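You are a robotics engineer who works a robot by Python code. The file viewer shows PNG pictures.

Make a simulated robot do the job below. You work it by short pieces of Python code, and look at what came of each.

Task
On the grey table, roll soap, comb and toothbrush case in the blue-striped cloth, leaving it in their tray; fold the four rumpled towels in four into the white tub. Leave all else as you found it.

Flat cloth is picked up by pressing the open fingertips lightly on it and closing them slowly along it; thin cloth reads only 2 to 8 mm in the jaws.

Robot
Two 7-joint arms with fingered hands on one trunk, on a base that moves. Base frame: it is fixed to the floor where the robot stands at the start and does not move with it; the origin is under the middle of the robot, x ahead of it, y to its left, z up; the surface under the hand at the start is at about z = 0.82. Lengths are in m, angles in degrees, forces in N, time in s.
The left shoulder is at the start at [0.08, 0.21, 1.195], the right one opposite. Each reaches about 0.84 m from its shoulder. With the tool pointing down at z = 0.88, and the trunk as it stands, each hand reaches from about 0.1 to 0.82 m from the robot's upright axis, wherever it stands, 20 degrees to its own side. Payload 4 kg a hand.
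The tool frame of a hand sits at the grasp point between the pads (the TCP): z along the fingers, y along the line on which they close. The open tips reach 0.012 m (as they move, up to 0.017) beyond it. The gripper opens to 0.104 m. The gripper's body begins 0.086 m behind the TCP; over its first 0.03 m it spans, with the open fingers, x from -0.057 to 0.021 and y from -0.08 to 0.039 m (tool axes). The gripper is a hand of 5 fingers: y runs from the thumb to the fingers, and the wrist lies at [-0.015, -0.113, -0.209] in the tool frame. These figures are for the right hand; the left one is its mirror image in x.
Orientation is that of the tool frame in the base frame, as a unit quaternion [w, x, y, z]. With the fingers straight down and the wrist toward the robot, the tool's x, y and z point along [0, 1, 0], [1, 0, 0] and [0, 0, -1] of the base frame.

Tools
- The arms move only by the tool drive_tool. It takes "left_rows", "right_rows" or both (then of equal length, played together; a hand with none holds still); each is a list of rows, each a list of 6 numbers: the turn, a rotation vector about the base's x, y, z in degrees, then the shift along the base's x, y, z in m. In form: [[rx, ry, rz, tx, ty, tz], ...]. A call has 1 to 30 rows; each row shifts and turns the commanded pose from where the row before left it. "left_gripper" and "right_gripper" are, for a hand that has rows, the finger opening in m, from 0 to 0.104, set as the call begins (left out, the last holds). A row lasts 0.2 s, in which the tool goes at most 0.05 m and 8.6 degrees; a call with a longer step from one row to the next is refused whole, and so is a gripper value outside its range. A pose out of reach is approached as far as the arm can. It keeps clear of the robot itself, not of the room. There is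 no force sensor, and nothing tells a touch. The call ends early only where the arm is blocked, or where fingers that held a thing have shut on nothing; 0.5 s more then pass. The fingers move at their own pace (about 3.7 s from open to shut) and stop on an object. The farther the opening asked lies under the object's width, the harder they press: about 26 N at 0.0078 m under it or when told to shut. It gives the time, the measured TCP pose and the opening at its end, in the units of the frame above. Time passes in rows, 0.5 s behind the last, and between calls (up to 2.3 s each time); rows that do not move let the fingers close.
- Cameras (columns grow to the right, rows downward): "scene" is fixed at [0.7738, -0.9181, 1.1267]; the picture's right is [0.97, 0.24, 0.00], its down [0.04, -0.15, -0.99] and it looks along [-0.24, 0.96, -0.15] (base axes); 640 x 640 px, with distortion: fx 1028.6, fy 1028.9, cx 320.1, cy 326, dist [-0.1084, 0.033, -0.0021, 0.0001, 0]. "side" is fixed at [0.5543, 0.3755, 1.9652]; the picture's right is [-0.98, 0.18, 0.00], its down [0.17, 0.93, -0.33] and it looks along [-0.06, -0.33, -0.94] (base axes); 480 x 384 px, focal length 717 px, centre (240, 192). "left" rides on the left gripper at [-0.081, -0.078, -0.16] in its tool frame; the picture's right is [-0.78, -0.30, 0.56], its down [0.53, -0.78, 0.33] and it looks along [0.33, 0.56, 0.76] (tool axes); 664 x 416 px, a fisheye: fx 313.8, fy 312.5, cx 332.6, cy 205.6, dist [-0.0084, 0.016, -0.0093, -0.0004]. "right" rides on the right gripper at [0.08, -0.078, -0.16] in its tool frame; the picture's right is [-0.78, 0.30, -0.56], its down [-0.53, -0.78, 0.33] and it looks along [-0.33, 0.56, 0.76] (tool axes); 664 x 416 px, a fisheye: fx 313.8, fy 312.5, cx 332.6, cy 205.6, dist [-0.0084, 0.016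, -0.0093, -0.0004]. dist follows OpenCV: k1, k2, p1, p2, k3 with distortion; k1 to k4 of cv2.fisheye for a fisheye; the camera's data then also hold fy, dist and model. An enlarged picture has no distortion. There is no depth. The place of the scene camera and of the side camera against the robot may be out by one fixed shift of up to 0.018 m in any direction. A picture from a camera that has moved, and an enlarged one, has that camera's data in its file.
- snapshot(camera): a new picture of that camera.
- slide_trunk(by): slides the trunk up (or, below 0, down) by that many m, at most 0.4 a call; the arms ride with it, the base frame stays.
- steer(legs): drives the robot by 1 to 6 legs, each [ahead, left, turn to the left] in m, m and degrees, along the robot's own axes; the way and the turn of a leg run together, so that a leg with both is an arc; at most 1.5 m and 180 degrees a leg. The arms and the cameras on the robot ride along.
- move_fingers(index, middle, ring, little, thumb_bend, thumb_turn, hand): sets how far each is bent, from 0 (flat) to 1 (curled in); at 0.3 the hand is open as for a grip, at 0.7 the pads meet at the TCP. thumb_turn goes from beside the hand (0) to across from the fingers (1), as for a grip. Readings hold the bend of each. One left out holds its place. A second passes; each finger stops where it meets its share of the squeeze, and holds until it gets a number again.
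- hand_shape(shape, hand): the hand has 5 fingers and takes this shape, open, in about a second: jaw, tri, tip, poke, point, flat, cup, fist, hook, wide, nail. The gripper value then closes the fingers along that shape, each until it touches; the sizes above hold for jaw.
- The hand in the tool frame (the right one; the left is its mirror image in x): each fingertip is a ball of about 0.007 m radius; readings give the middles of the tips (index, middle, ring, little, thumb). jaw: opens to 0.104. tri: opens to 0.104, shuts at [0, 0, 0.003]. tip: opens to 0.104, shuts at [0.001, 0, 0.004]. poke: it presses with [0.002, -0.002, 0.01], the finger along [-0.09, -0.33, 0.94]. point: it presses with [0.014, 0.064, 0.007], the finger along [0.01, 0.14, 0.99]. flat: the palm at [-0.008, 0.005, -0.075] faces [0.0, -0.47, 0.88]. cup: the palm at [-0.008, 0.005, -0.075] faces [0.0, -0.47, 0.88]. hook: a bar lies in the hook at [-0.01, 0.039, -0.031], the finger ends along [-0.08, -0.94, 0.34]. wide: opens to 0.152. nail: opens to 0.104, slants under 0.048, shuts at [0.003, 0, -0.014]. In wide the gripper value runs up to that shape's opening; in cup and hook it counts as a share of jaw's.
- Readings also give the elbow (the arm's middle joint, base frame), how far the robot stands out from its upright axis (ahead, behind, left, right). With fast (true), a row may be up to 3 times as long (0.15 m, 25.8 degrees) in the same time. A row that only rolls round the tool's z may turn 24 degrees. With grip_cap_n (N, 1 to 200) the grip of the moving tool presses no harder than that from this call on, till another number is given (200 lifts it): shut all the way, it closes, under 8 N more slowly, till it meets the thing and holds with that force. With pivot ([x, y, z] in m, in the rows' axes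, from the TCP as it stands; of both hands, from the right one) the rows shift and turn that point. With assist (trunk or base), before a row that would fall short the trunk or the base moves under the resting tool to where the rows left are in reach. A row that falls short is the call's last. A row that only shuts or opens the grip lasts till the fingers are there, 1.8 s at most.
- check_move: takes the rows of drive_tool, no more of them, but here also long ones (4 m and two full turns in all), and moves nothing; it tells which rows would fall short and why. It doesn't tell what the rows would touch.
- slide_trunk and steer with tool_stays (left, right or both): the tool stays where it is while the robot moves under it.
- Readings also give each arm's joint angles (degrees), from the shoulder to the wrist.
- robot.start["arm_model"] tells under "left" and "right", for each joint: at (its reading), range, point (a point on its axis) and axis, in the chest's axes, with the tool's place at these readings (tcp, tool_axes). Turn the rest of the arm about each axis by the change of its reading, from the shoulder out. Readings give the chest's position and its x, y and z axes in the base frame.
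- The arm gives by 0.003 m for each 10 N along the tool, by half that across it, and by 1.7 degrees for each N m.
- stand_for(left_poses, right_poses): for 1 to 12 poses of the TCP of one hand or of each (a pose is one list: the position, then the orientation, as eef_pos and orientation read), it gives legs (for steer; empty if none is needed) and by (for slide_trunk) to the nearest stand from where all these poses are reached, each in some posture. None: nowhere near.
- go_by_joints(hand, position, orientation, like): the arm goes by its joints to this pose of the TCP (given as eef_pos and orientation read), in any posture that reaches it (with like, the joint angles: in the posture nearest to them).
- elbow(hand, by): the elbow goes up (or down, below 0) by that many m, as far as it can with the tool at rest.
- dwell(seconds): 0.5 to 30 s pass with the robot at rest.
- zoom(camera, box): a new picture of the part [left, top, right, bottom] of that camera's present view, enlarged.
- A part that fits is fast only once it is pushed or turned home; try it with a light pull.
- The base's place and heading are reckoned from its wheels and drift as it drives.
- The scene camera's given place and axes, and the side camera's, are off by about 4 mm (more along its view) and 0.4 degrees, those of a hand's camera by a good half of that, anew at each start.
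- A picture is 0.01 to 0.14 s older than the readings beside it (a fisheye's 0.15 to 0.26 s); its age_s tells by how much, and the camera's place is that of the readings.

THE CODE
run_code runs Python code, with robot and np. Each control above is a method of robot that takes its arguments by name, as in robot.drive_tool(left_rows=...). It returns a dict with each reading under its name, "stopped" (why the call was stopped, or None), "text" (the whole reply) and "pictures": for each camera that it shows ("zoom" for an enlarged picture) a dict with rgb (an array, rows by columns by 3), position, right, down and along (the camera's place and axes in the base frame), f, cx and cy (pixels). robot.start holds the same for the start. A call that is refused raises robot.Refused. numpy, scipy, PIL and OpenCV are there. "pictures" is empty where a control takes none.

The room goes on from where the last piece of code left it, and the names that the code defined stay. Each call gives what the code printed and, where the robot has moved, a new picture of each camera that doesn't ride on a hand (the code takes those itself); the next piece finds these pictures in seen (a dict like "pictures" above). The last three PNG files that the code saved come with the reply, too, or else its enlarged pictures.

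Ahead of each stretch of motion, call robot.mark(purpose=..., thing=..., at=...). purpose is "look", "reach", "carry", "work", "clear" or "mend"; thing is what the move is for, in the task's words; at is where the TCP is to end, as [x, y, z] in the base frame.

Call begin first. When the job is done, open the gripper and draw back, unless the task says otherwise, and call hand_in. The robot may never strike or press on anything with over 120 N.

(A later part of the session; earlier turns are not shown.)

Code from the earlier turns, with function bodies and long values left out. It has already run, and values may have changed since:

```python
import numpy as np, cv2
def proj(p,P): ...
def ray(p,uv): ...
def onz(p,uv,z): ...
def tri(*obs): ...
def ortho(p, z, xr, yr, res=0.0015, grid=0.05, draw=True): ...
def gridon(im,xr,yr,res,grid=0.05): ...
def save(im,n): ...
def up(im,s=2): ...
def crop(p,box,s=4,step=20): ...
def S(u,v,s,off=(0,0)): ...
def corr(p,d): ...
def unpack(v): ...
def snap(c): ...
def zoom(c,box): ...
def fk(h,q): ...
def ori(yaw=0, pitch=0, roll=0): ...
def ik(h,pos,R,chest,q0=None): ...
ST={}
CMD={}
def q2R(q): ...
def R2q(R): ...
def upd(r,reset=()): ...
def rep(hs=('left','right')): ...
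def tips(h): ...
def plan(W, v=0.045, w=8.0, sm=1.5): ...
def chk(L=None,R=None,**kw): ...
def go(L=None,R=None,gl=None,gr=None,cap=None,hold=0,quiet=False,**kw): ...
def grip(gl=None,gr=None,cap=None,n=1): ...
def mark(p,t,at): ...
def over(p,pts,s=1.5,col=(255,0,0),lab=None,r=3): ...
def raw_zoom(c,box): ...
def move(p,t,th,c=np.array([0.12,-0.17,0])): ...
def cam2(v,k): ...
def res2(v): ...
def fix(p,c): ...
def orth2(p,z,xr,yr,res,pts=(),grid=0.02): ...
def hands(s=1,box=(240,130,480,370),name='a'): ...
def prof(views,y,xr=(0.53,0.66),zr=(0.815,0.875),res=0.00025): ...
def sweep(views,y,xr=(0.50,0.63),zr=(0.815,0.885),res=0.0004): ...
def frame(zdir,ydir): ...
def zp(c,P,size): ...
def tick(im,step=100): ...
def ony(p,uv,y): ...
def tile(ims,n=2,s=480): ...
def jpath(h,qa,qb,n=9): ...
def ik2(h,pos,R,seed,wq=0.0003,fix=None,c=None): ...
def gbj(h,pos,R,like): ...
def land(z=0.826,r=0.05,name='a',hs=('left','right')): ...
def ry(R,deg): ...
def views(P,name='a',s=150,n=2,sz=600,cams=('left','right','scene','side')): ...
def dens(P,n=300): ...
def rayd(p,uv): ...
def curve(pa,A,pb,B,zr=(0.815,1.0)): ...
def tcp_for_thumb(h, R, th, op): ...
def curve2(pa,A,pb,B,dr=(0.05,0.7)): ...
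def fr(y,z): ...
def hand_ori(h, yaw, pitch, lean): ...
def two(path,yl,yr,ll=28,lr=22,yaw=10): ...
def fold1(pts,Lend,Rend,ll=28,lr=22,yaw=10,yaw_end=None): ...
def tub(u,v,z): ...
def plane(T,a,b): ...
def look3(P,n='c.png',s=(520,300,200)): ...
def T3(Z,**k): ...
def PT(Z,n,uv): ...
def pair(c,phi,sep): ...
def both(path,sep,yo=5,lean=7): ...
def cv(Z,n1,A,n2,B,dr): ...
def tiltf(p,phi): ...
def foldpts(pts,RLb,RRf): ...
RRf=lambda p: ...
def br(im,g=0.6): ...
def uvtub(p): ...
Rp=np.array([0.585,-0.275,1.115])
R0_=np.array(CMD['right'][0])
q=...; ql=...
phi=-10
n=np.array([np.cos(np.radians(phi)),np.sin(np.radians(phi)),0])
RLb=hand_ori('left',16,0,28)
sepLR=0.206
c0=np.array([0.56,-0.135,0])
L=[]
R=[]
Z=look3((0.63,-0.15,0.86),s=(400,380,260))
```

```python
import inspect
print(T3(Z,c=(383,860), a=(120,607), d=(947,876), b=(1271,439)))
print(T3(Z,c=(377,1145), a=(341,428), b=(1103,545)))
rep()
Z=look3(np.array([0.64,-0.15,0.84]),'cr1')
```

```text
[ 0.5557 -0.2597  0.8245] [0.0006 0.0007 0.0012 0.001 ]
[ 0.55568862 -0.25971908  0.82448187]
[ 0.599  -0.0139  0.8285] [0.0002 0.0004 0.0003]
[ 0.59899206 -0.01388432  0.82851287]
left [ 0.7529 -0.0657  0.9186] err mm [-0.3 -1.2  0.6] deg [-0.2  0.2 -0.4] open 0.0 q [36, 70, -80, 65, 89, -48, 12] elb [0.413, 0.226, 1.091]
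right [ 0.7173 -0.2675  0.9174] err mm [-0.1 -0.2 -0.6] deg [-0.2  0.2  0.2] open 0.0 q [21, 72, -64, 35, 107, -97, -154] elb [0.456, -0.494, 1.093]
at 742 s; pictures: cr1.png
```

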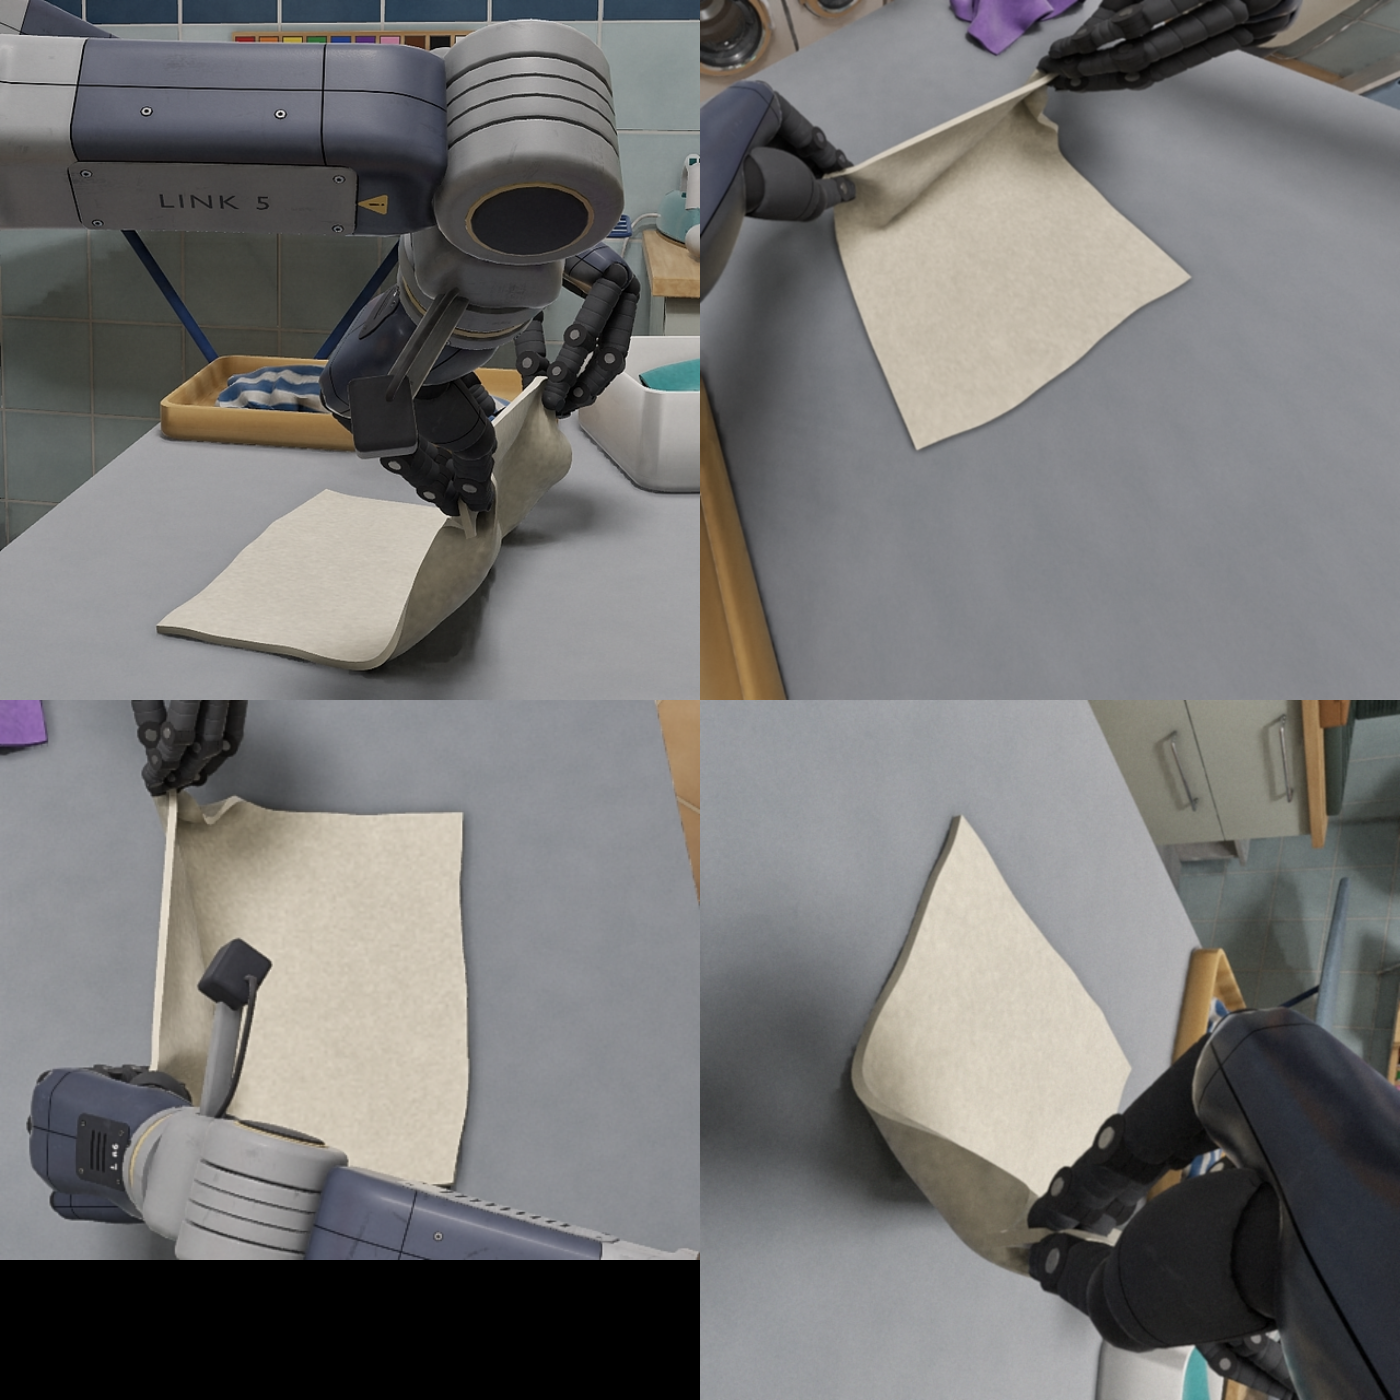

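```python
NR=np.array([0.5557,-0.2597,0.825]); NL=np.array([0.599,-0.0139,0.825])
d=(NL-NR); d[2]=0; d/=np.linalg.norm(d); n=np.array([d[1],-d[0],0]); phi=np.degrees(np.arctan2(n[1],n[0])); print(phi,d,n)
insetL=0.020; sepLR=0.206
RRf=lambda p: tiltf(max(4,p*0.8),phi)*hand_ori('right',152,0,-38)
L,R=foldpts([(0.135,0.075,10),(0.085,0.058,20),(0.03,0.022,26)],RLb,RRf)
for a,b in zip(L,R): print(np.round(a[0],3),np.round(b[0],3))
chk(L=L,R=R,v=0.02,w=5)
```

```text
-9.990691995683736 [0.17348819 0.98483595 0.        ] [ 0.98483595 -0.17348819  0.        ]
[ 0.728 -0.057  0.905] [ 0.695 -0.26   0.905]
[ 0.679 -0.048  0.888] [ 0.645 -0.252  0.888]
[ 0.625 -0.039  0.852] [ 0.591 -0.242  0.852]
10 rows: every row is in reach
left fingertips at the last pose, as now bent (base frame): [[0.626, -0.05, 0.855], [0.631, -0.033, 0.846], [0.637, -0.018, 0.843], [0.642, -0.001, 0.848], [0.618, -0.041, 0.847]]
right fingertips at the last pose, as now bent (base frame): [[0.591, -0.244, 0.844], [0.593, -0.232, 0.853], [0.595, -0.221, 0.871], [0.589, -0.216, 0.887], [0.599, -0.245, 0.852]]
at 742 s; pictures: scene, side
```

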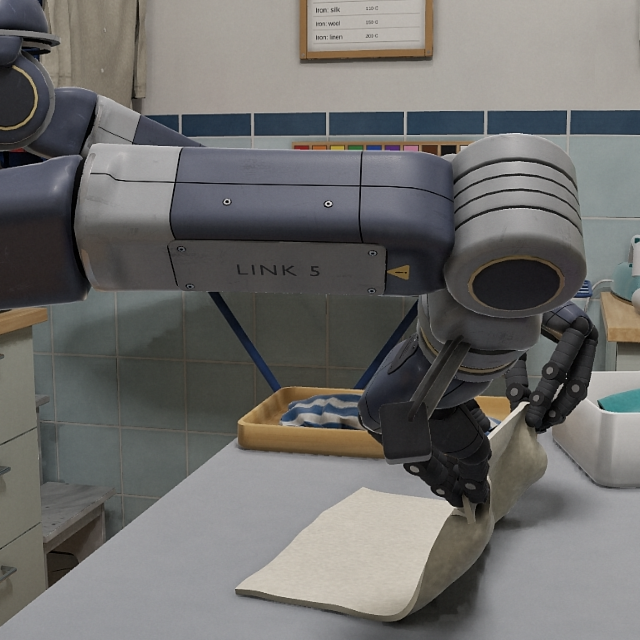

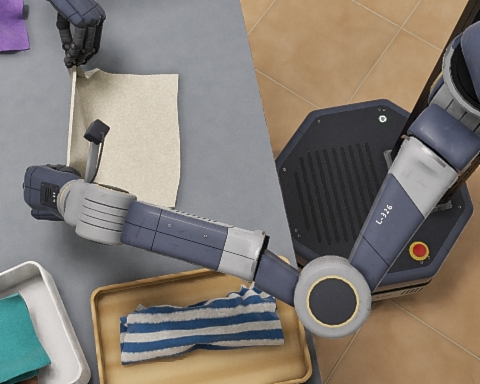

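```python
mark('work','cream towel',L[-1][0])
go(L=L,R=R,v=0.02,w=5)
Z=look3(np.array([0.62,-0.14,0.84]),'cr2')
```

```text
left [ 0.6241 -0.0397  0.8531] err mm [-1.  -0.9  1.1] deg [-0.1  0.2 -0.4] open 0.0 q [78, 49, -109, 98, 76, -16, -8] elb [0.226, 0.272, 1.001]
right [ 0.5912 -0.2423  0.8523] err mm [-0.1 -0.3  0.3] deg [-0.   0.2  0.1] open 0.0 q [50, 50, -81, 89, 87, -76, -143] elb [0.33, -0.564, 0.998]
at 744 s; pictures: scene, side, cr2.png
```

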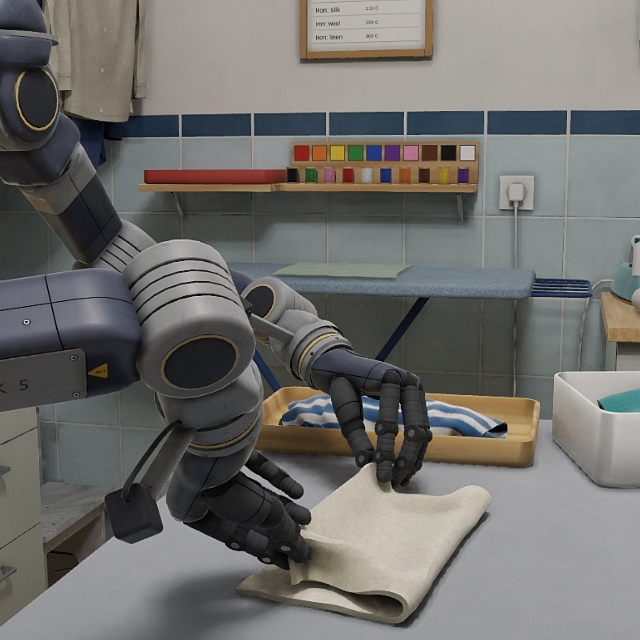

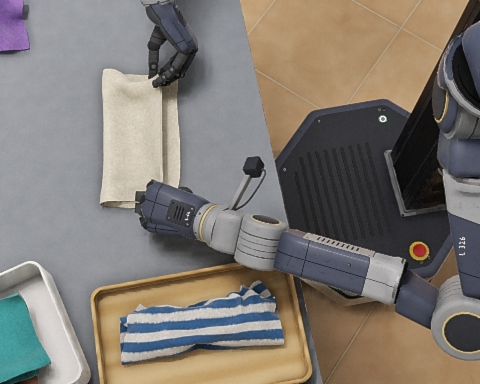

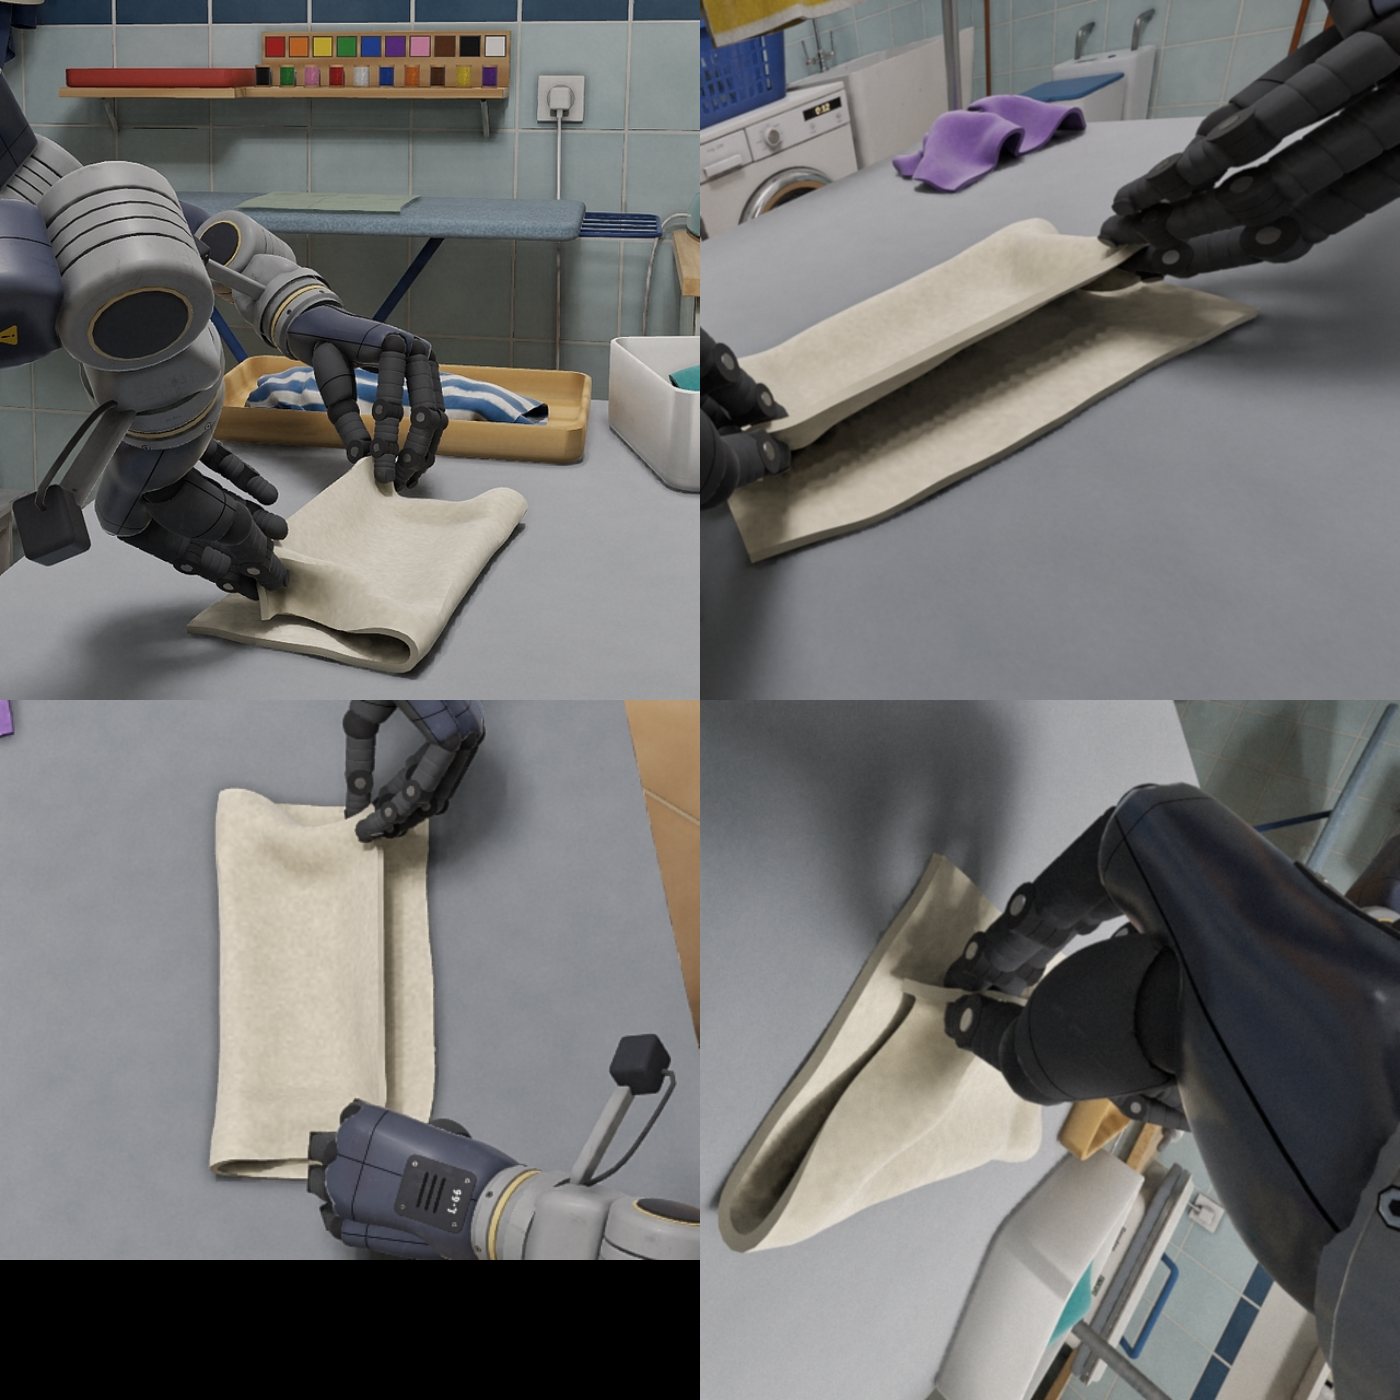

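```python
def xn(p): return round(float((p-NR)@n),4), round(float((p-NR)@d),4), round(float(p[2]),4)
p=T3(Z,a=(418,655),d=(722,1222)); print('spine R',xn(p))
p=T3(Z,a=(188,627),d=(938,853),b=(1258,314)); print('NR',xn(p))
p=T3(Z,a=(260,617),d=(903,988)); print('top corner R',xn(p))
for uv in [(218,830),(219,1000),(211,1165)]:
    print(xn(onz(*PT(Z,'c',uv),0.832)) if False else '')
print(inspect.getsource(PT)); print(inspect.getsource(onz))
```

```text
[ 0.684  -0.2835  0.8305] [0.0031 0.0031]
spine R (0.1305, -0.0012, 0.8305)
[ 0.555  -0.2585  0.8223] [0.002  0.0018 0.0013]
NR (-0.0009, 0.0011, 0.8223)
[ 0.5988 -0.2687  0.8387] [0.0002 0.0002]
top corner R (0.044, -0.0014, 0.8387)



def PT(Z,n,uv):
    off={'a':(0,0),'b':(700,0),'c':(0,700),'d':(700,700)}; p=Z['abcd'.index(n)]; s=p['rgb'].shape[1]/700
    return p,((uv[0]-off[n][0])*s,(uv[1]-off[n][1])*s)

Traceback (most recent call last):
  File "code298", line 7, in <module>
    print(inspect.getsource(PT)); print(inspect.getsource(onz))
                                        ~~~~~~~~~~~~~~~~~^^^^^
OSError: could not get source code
at 744 s; pictures: none, as the robot has not moved
```

```python
L,R=foldpts([(0.019,0.034,27),(0.009,0.022,28)],RLb,RRf)
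mark('work','cream towel',L[-1][0])
go(L=L,R=R,v=0.01,w=3)
Z=look3(np.array([0.62,-0.14,0.84]),'cr3')
```

```text
left [ 0.604  -0.0366  0.8528] err mm [-0.4 -1.4  0.8] deg [-0.2  0.3 -0.2] open 0.0 q [84, 50, -114, 101, 81, -12, -14] elb [0.205, 0.278, 1.006]
right [ 0.5705 -0.2382  0.8522] err mm [-0.1  0.2  0.2] deg [ 0.2  0.2 -0. ] open 0.0 q [54, 47, -84, 95, 84, -75, -141] elb [0.311, -0.566, 0.989]
at 746 s; pictures: scene, side, cr3.png
```

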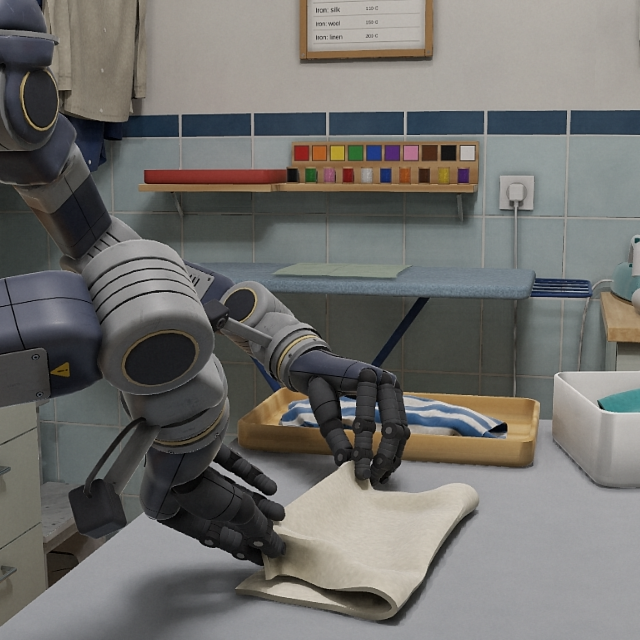

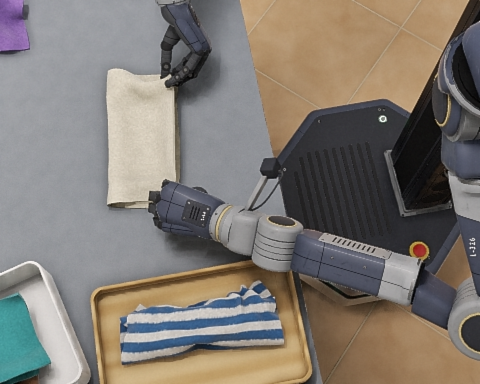

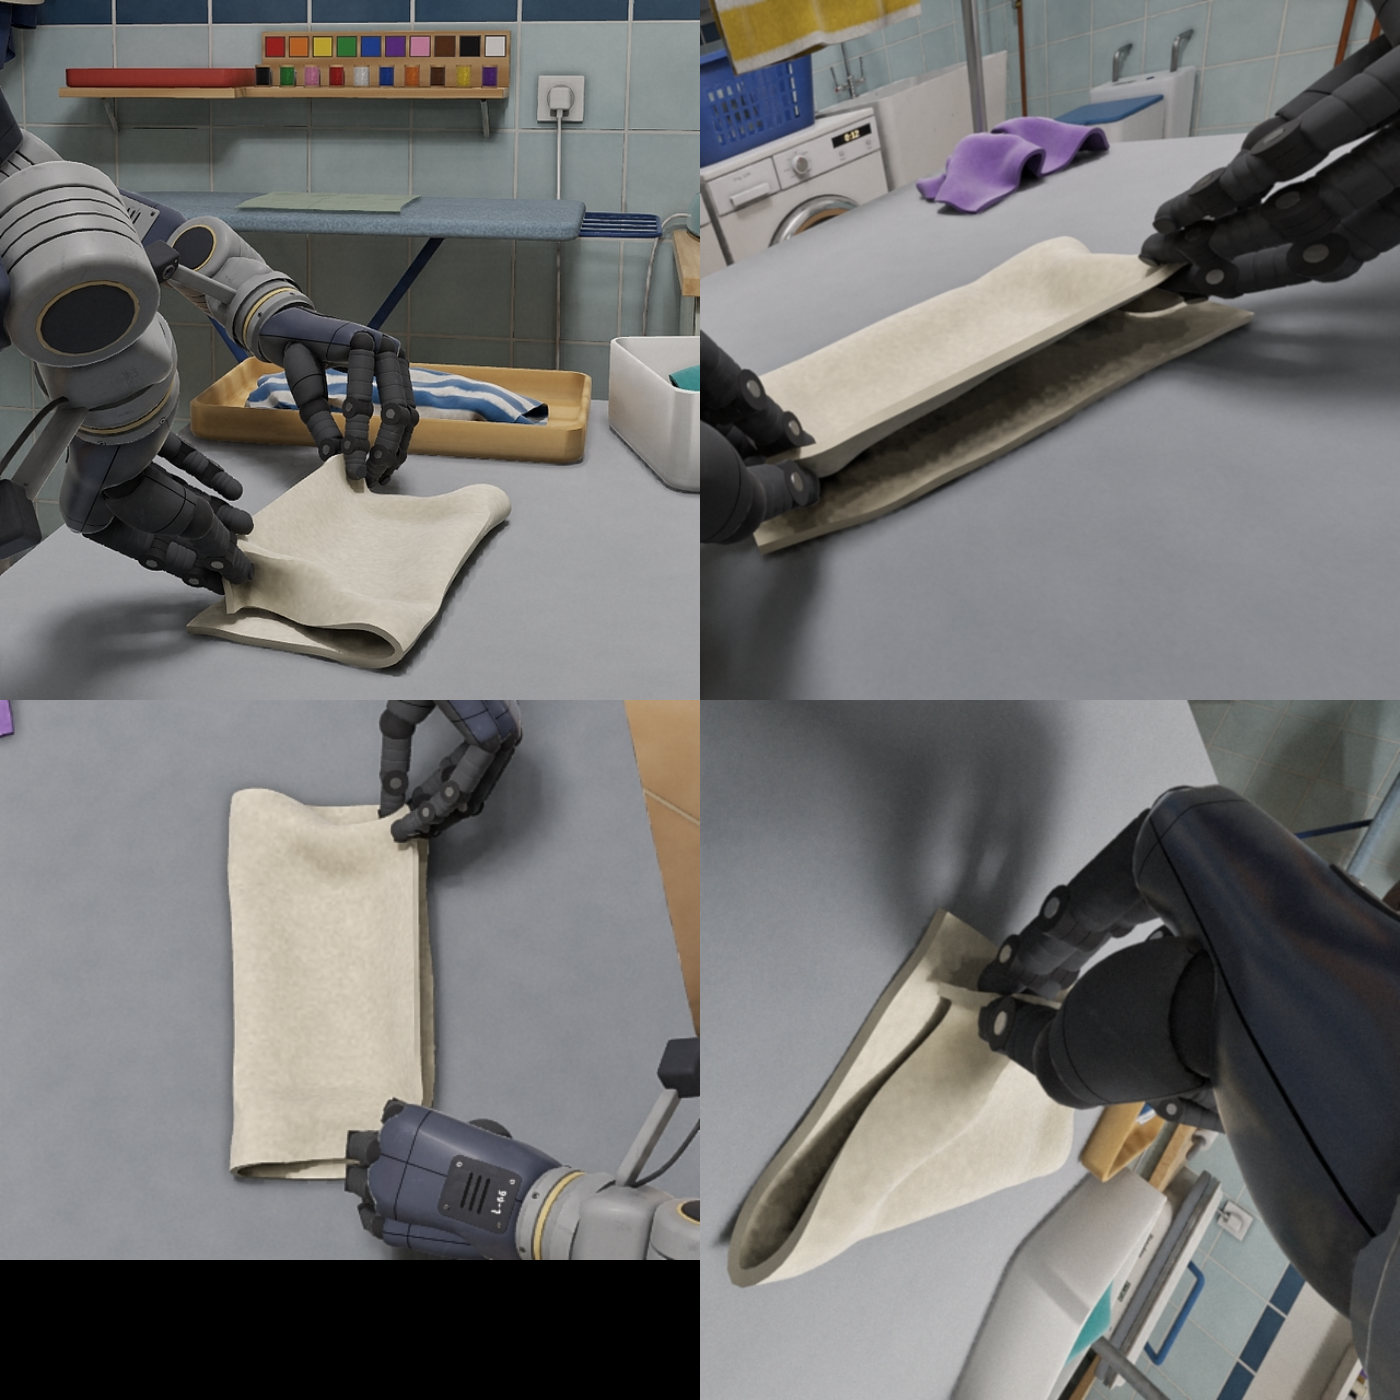

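```python
pl,Rl=CMD['left']; pr,Rr=CMD['right']
pl=np.array(pl); pr=np.array(pr)
mark('clear','cream towel',pl-0.035*n+np.array([0,0,0.01]))
grip(gl=0.028,gr=0.028,n=2)
go(L=[(pl-0.02*n+0.006*d+np.array([0,0,0.001]),Rl),(pl-0.036*n+0.012*d+np.array([0,0,0.012]),Rl)],
   R=[(pr-0.02*n-0.008*d+np.array([0,0,0.003]),Rr),(pr-0.036*n-0.02*d+np.array([0,0,0.014]),Rr)],v=0.012)
Z=look3(np.array([0.62,-0.14,0.84]),'cr4')
```

```text
left [ 0.6042 -0.036   0.8534] err mm [-0.2 -0.8  1.4] deg [-0.3  0.2 -0.2] open 0.0286 q [84, 50, -114, 101, 81, -12, -14] elb [0.205, 0.278, 1.007]
right [ 0.5705 -0.2385  0.8523] err mm [-0.1 -0.1  0.3] deg [ 0.2  0.2 -0. ] open 0.0322 q [54, 47, -84, 95, 84, -75, -141] elb [0.311, -0.566, 0.989]
left [ 0.5703 -0.0177  0.8651] err mm [-0.7 -0.6  1.1] deg [-0.3  0.2 -0.2] open 0.0286 q [93, 54, -120, 107, 90, -12, -23] elb [0.17, 0.292, 1.028]
right [ 0.5313 -0.2517  0.8657] err mm [-0.4  0.1 -0.3] deg [ 0.2  0.2 -0. ] open 0.0294 q [64, 46, -89, 104, 83, -77, -138] elb [0.277, -0.581, 0.987]
at 749 s; pictures: scene, side, cr4.png
```

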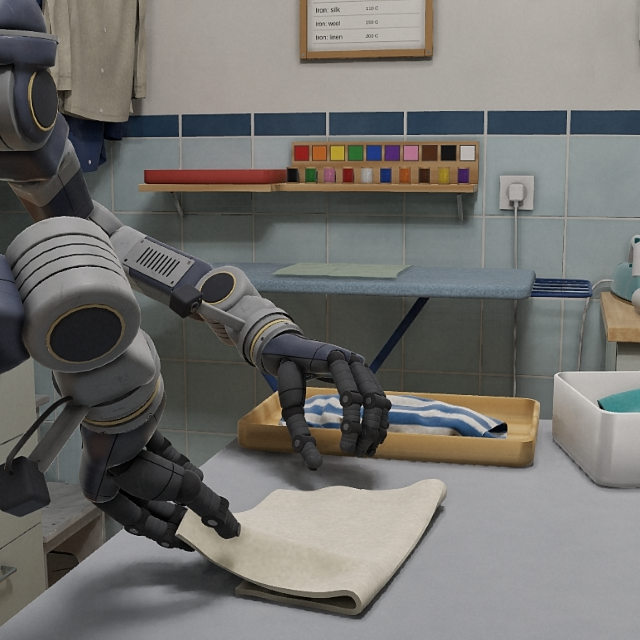

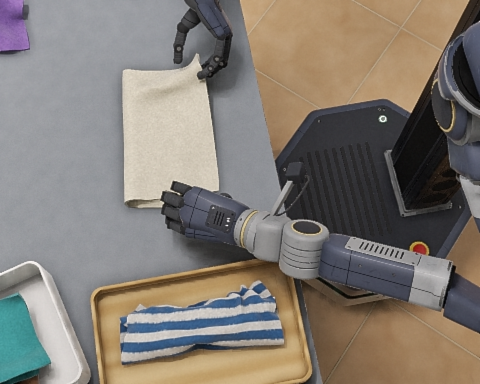

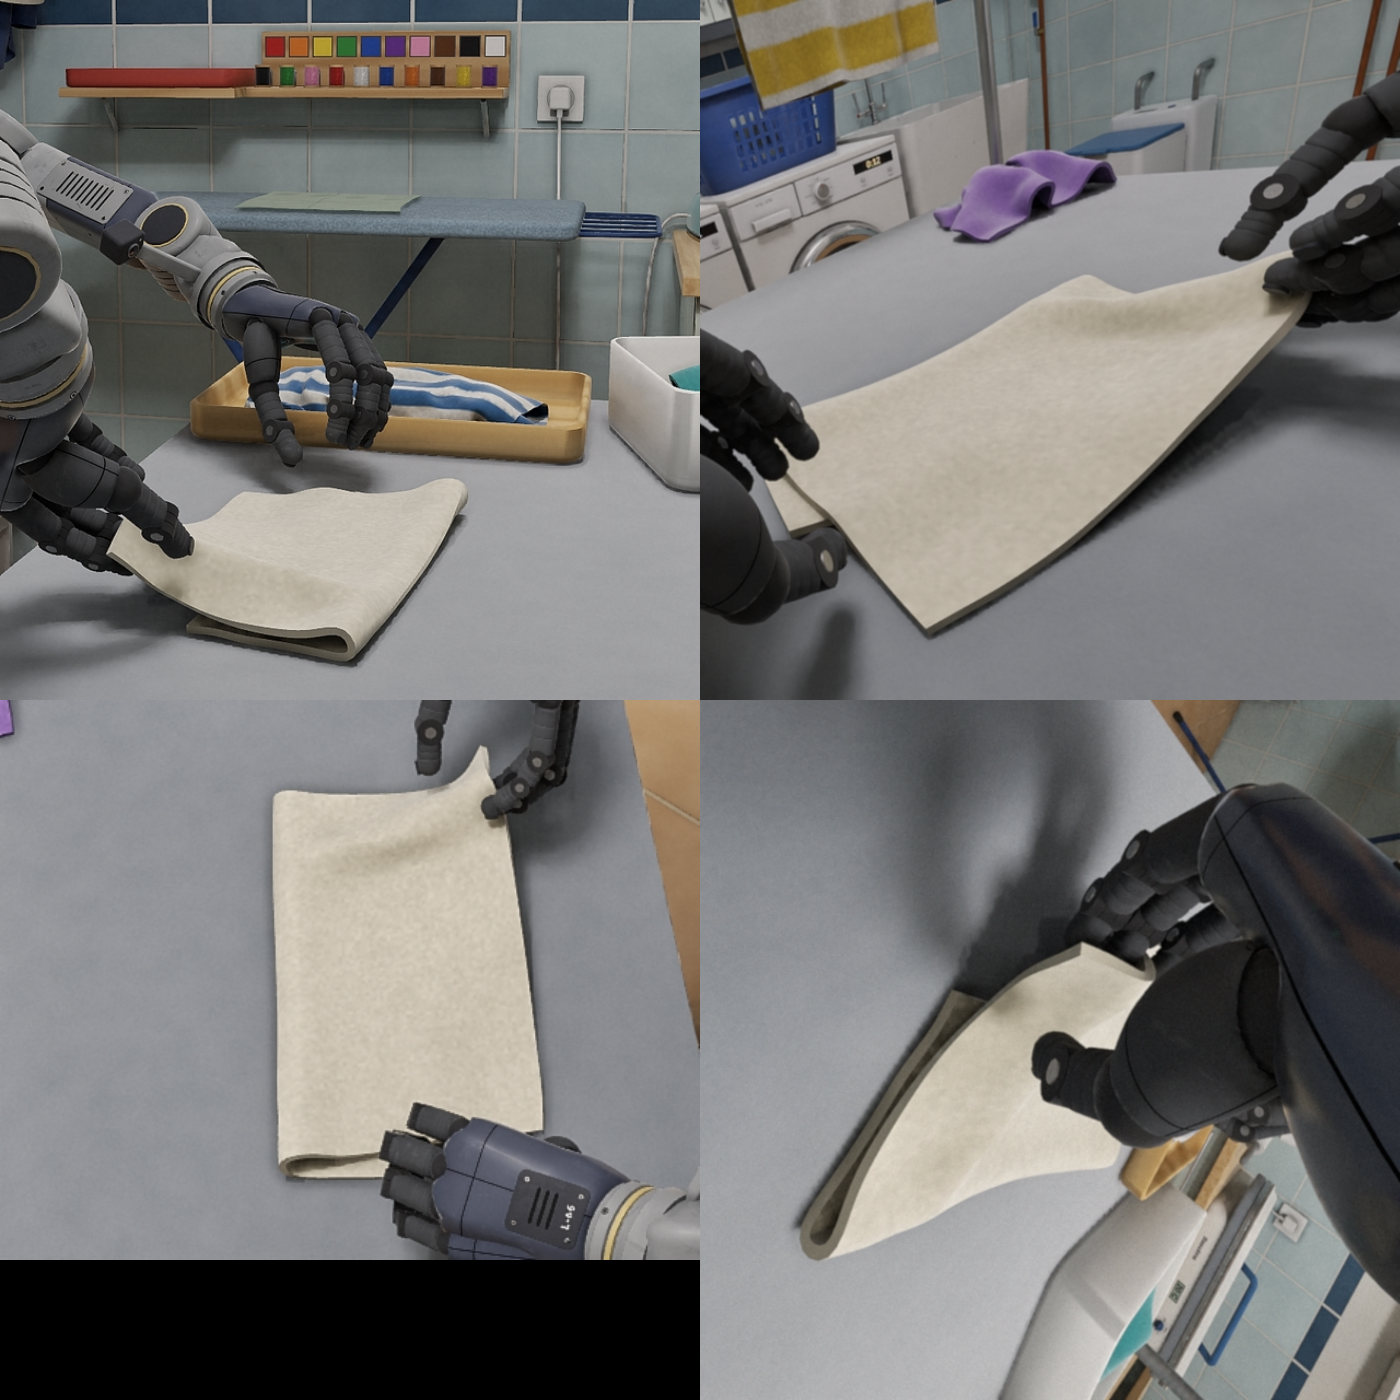

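```python
p=T3(Z,b=(928,630),c=(543,1131),a=(245,493)); print('top corner L',xn(p)); TL=p
p=T3(Z,b=(788,528),c=(432,1185)) if False else None
print('bottom corner L', xn(onz(*PT(Z,'b',(788,527)),0.824)))
p=T3(Z,a=(110,551),d=(1085,946),c=(483,746)); print('top corner R',xn(p)); TR=p
p=T3(Z,a=(188,627),d=(953,990)); print('NR',xn(p))
for uv in [(273,800),(275,1000),(278,1165)]:
    print('spine',xn(onz(*PT(Z,'c',uv),0.830)))
for uv in [(512,840),(525,950),(540,1070)]:
    print('edge',xn(onz(*PT(Z,'c',uv),0.830)))
print([xn(np.array(t)) for t in tips('right')]); print([xn(np.array(t)) for t in tips('left')])
print(ST['right'] if isinstance(ST,dict) and 'right' in ST else ST.keys())
Z2=look3(TR,'cr5',s=(200,160,90))
```

```text
[ 0.5219 -0.0286  0.8246] [0.0005 0.0005 0.0001]
top corner L (-0.0734, 0.2217, 0.8246)
bottom corner L (0.0052, 0.2515, 0.824)
[ 0.516  -0.2699  0.8677] [0.0005 0.0007 0.0006]
top corner R (-0.0373, -0.0169, 0.8677)
[ 0.5559 -0.2616  0.8246] [0.0013 0.0013]
NR (0.0005, -0.0018, 0.8246)
spine (0.0984, -0.0008, 0.83)
spine (0.0908, 0.1369, 0.83)
spine (0.0842, 0.2433, 0.83)
edge (-0.0534, 0.0287, 0.83)
edge (-0.062, 0.1046, 0.83)
edge (-0.0714, 0.1841, 0.83)
[(-0.0406, 0.0074, 0.8517), (-0.0414, 0.0204, 0.8634), (-0.0439, 0.0313, 0.877), (-0.0525, 0.0353, 0.8929), (-0.0046, -0.0014, 0.8708)]
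[(-0.0088, 0.2319, 0.8743), (-0.0046, 0.2468, 0.8672), (0.0005, 0.2621, 0.863), (0.0019, 0.2821, 0.8699), (-0.0462, 0.2419, 0.852)]
dict_keys(['stopped', 'text', 't', 'left_eef_pos', 'left_orientation', 'left_opening', 'left_shape', 'left_bend', 'left_fingertips', 'left_joint angles', 'left_elbow', 'right_eef_pos', 'right_orientation', 'right_opening', 'right_shape', 'right_bend', 'right_fingertips', 'right_joint angles', 'right_elbow', 'trunk travel left (down, up)', 'robot x, y, heading', 'stands out', 'chest position', 'chest axes', "left joints allow a turn about the tool's z of", "right joints allow a turn about the tool's z of", 'stopped in row 6 (right hand)'])
at 749 s; pictures: cr5.png
```

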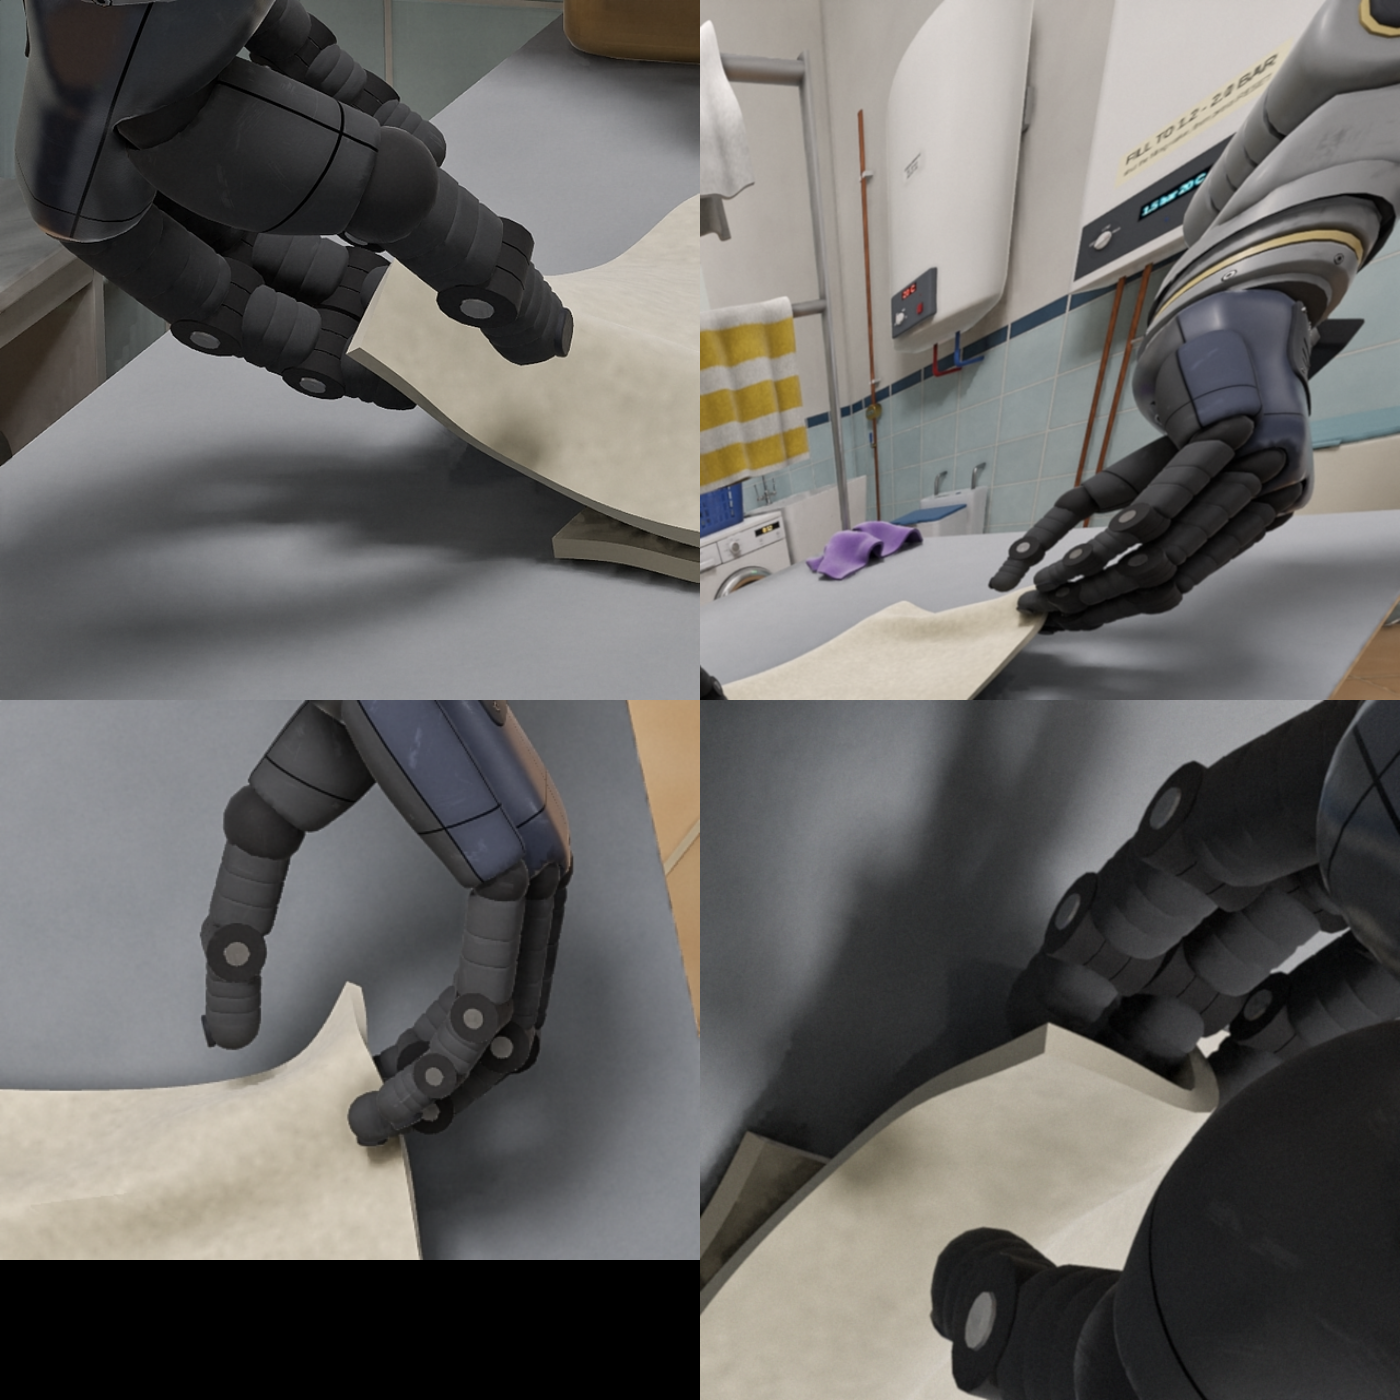

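```python
def XD(x,dd,z): p=NR+x*n+dd*d; return np.array([p[0],p[1],z])
Rp=ori(phi+8,1.5)
P=XD(-0.0335,0.2055,0.833)
Lw=[(XD(-0.030,0.215,0.872),ori(phi+4,8)),(P+np.array([0,0,0.02]),Rp),(P,Rp)]
chk(L=Lw,v=0.015,w=7)
mark('mend','cream towel',P)
go(L=Lw[:2],R=[(CMD['right'][0],CMD['right'][1])],gl=0.053,gr=0.0,cap=20,v=0.015,w=7)
Z=look3(XD(-0.02,0.12,0.835),'cr6',s=(460,300,170))
print([xn(np.array(t)) for t in tips('left')])
```

```text
10 rows: every row is in reach
left fingertips at the last pose, as now bent (base frame): [[0.58, -0.06, 0.831], [0.579, -0.043, 0.831], [0.58, -0.026, 0.834], [0.583, -0.011, 0.847], [0.536, -0.052, 0.831]]
Traceback (most recent call last):
  File "code302", line 7, in <module>
    go(L=Lw[:2],R=[(CMD['right'][0],CMD['right'][1])],gl=0.053,gr=0.0,cap=20,v=0.015,w=7)
    ~~^^^^^^^^^^^^^^^^^^^^^^^^^^^^^^^^^^^^^^^^^^^^^^^^^^^^^^^^^^^^^^^^^^^^^^^^^^^^^^^^^^^
  File "code11", line 42, in go
    W={h:l for h,l in (('left',L),('right',R)) if l is not None}; rows,ps=plan(W,**kw)
                                                                          ~~~~^^^^^^^^
  File "code11", line 21, in plan
    assert len(l)==n; k=[CMD[h]]
           ^^^^^^^^^
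AssertionError
at 749 s; pictures: scene, side
```

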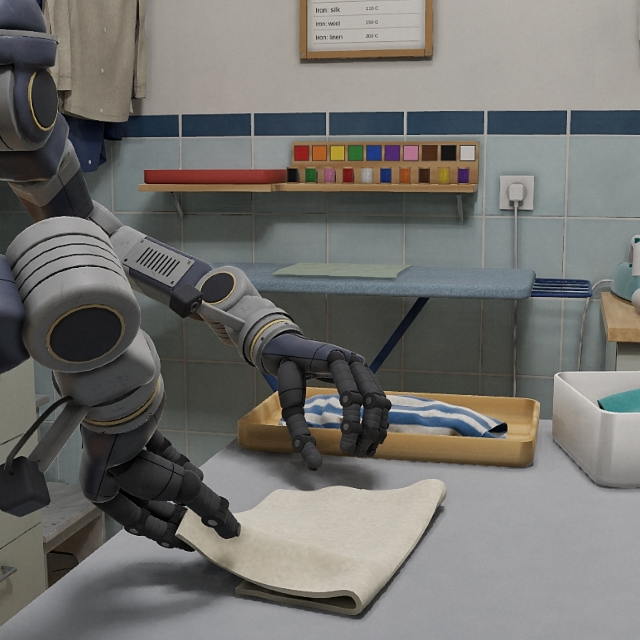

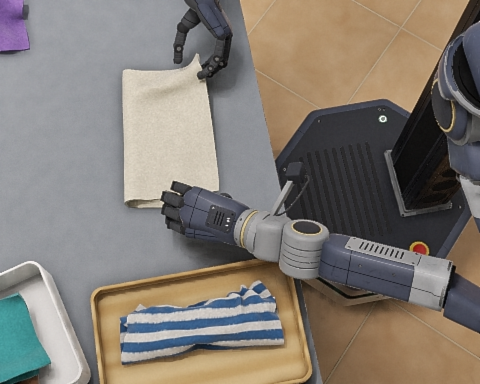

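```python
mark('mend','cream towel',P)
go(L=Lw[:2],R=[(CMD['right'][0],CMD['right'][1])]*2,gl=0.053,gr=0.0,cap=20,v=0.015,w=7)
Z=look3(XD(-0.02,0.12,0.835),'cr6',s=(460,300,170))
print([xn(np.array(t)) for t in tips('left')]);print([xn(np.array(t)) for t in tips('right')])
```

```text
left [ 0.558  -0.0532  0.8549] err mm [-0.4 -1.7  1.9] deg [-0.1  0.  -0.1] open 0.0518 q [55, 19, -83, 116, 0, -84, 32] elb [0.239, 0.134, 0.91]
right [ 0.531  -0.2519  0.8656] err mm [-0.7 -0.1 -0.4] deg [ 0.2  0.2 -0. ] open 0.0 q [64, 46, -89, 104, 83, -77, -138] elb [0.277, -0.581, 0.987]
[(-0.0001, 0.2028, 0.8515), (-0.0019, 0.2188, 0.852), (-0.0036, 0.2368, 0.8545), (-0.0042, 0.2511, 0.8678), (-0.0674, 0.1994, 0.851)]
[(-0.0253, -0.0002, 0.856), (-0.0265, 0.0149, 0.8692), (-0.0257, 0.0251, 0.8848), (-0.033, 0.0284, 0.9016), (-0.0164, 0.0024, 0.8662)]
at 752 s; pictures: scene, side, cr6.png
```

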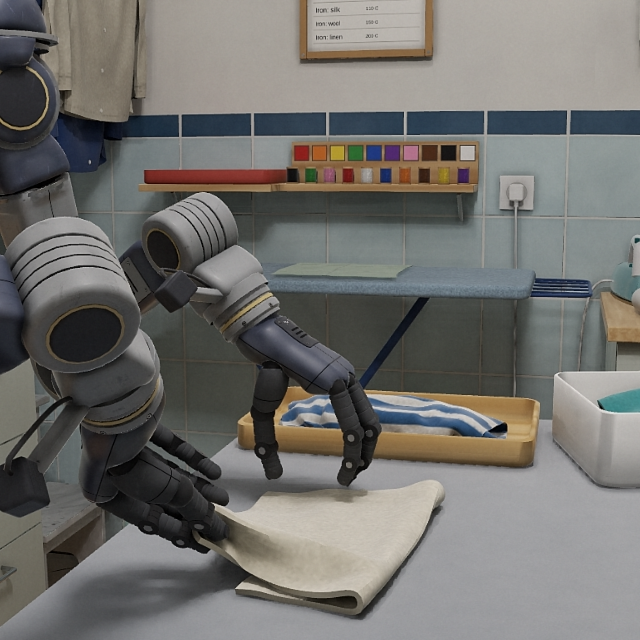

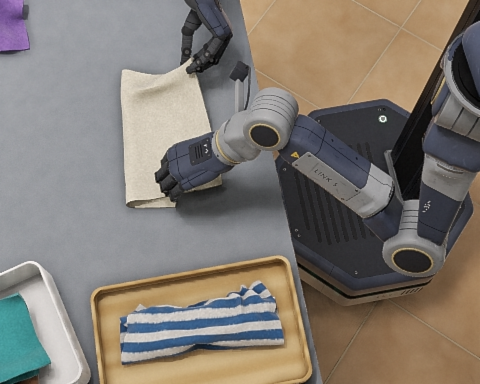

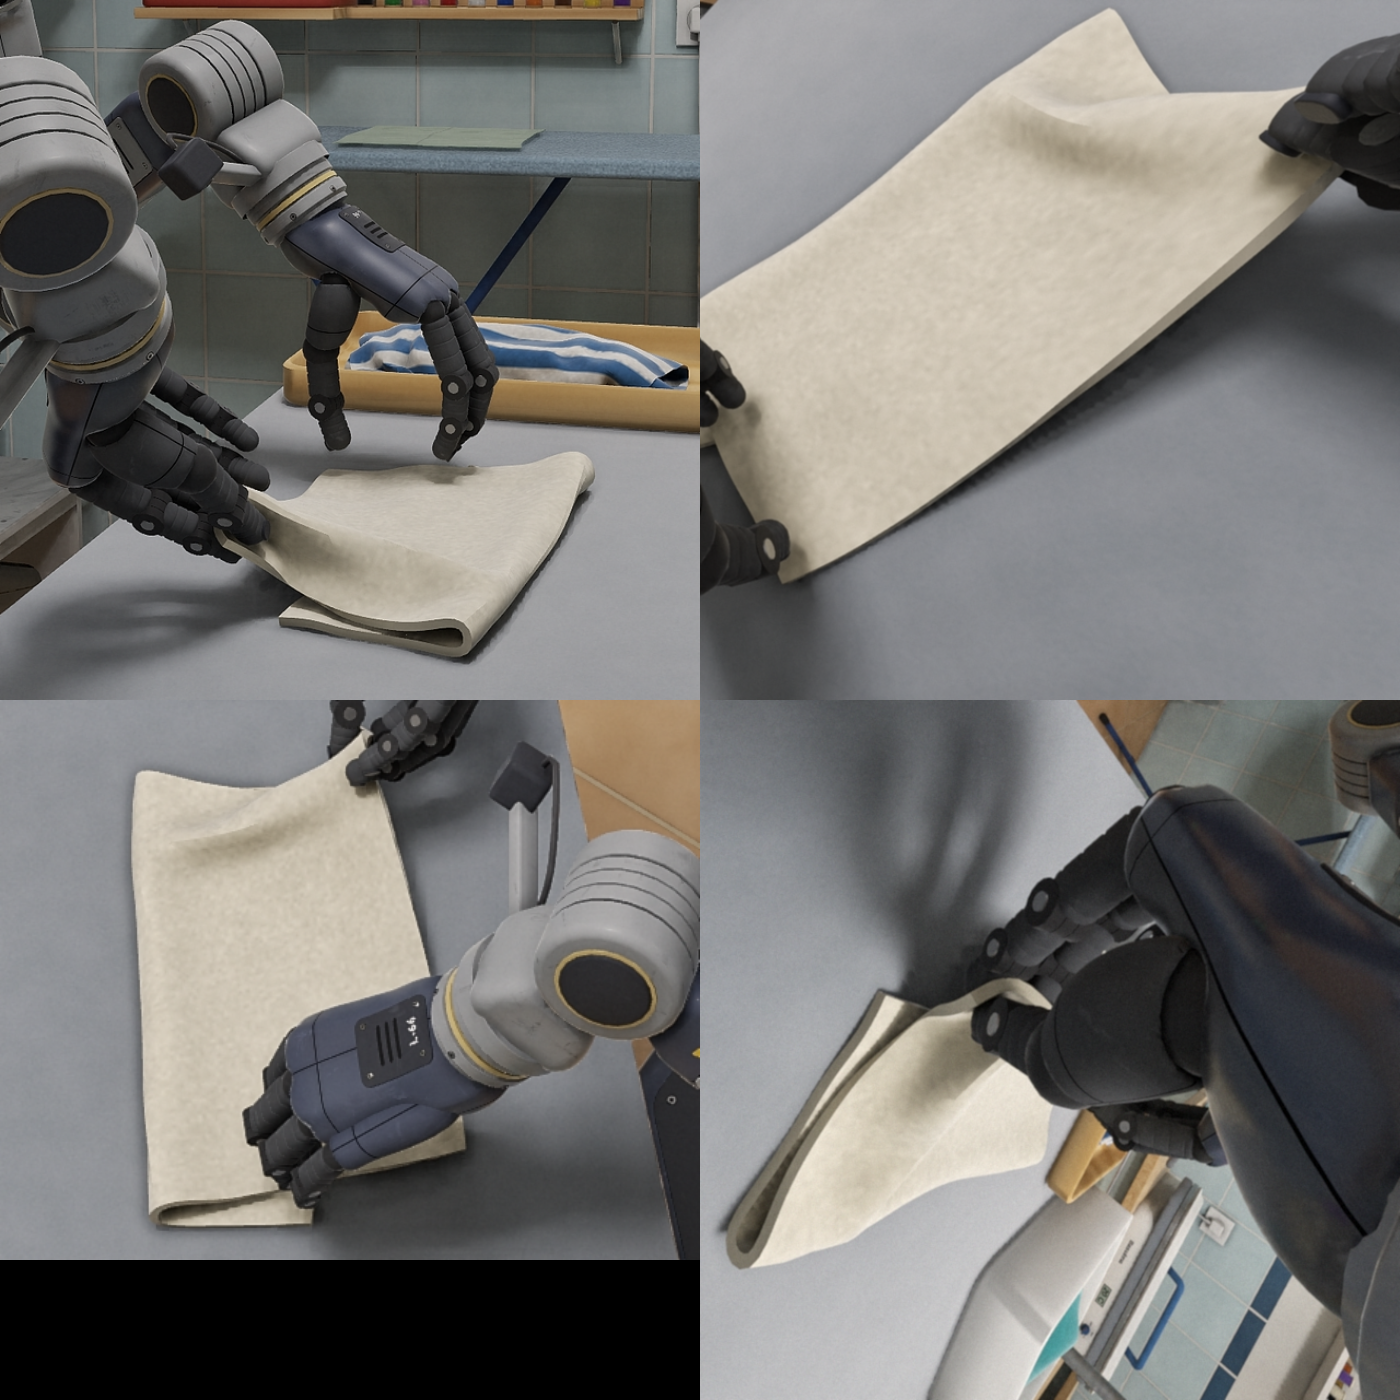

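```python
mark('mend','cream towel',P)
go(L=[(P+np.array([0,0,0.0005]),Rp)],v=0.008)
e=Rp.apply([0,1,0]); e[2]=0; e/=np.linalg.norm(e)
def rows_left(rows,g,cap=None):
    a=dict(left_rows=[[0.,0.,0.]+[float(x) for x in r] for r in rows],left_gripper=g)
    if cap: a['grip_cap_n']=cap
    r=robot.drive_tool(**a); upd(r); CMD['left']=(np.array(CMD['left'][0])+np.sum(rows,0),CMD['left'][1]); rep(['left']); return r
rows_left([0.0026*e]*4,0.028)
print([xn(np.array(t)) for t in tips('left')])
Z=look3(XD(-0.02,0.2,0.835),'cr7',s=(200,160,90))
```

```text
left [ 0.558  -0.0534  0.8371] err mm [-0.4 -1.9  3.6] deg [-0.3 -0.1 -0.1] open 0.0521 q [60, 16, -88, 114, -2, -80, 30] elb [0.222, 0.1239, 0.905]
left [ 0.5681 -0.0534  0.8363] err mm [-0.7 -1.5  2.8] deg [-0.3  0.  -0.1] open 0.0185 q [55, 18, -84, 112, 0, -80, 32] elb [0.235, 0.131, 0.909]
[(-0.01, 0.2027, 0.8344), (-0.0094, 0.2186, 0.8337), (-0.0134, 0.235, 0.8376), (-0.0146, 0.2503, 0.8495), (-0.0297, 0.2036, 0.836)]
at 755 s; pictures: scene, side, cr7.png
```

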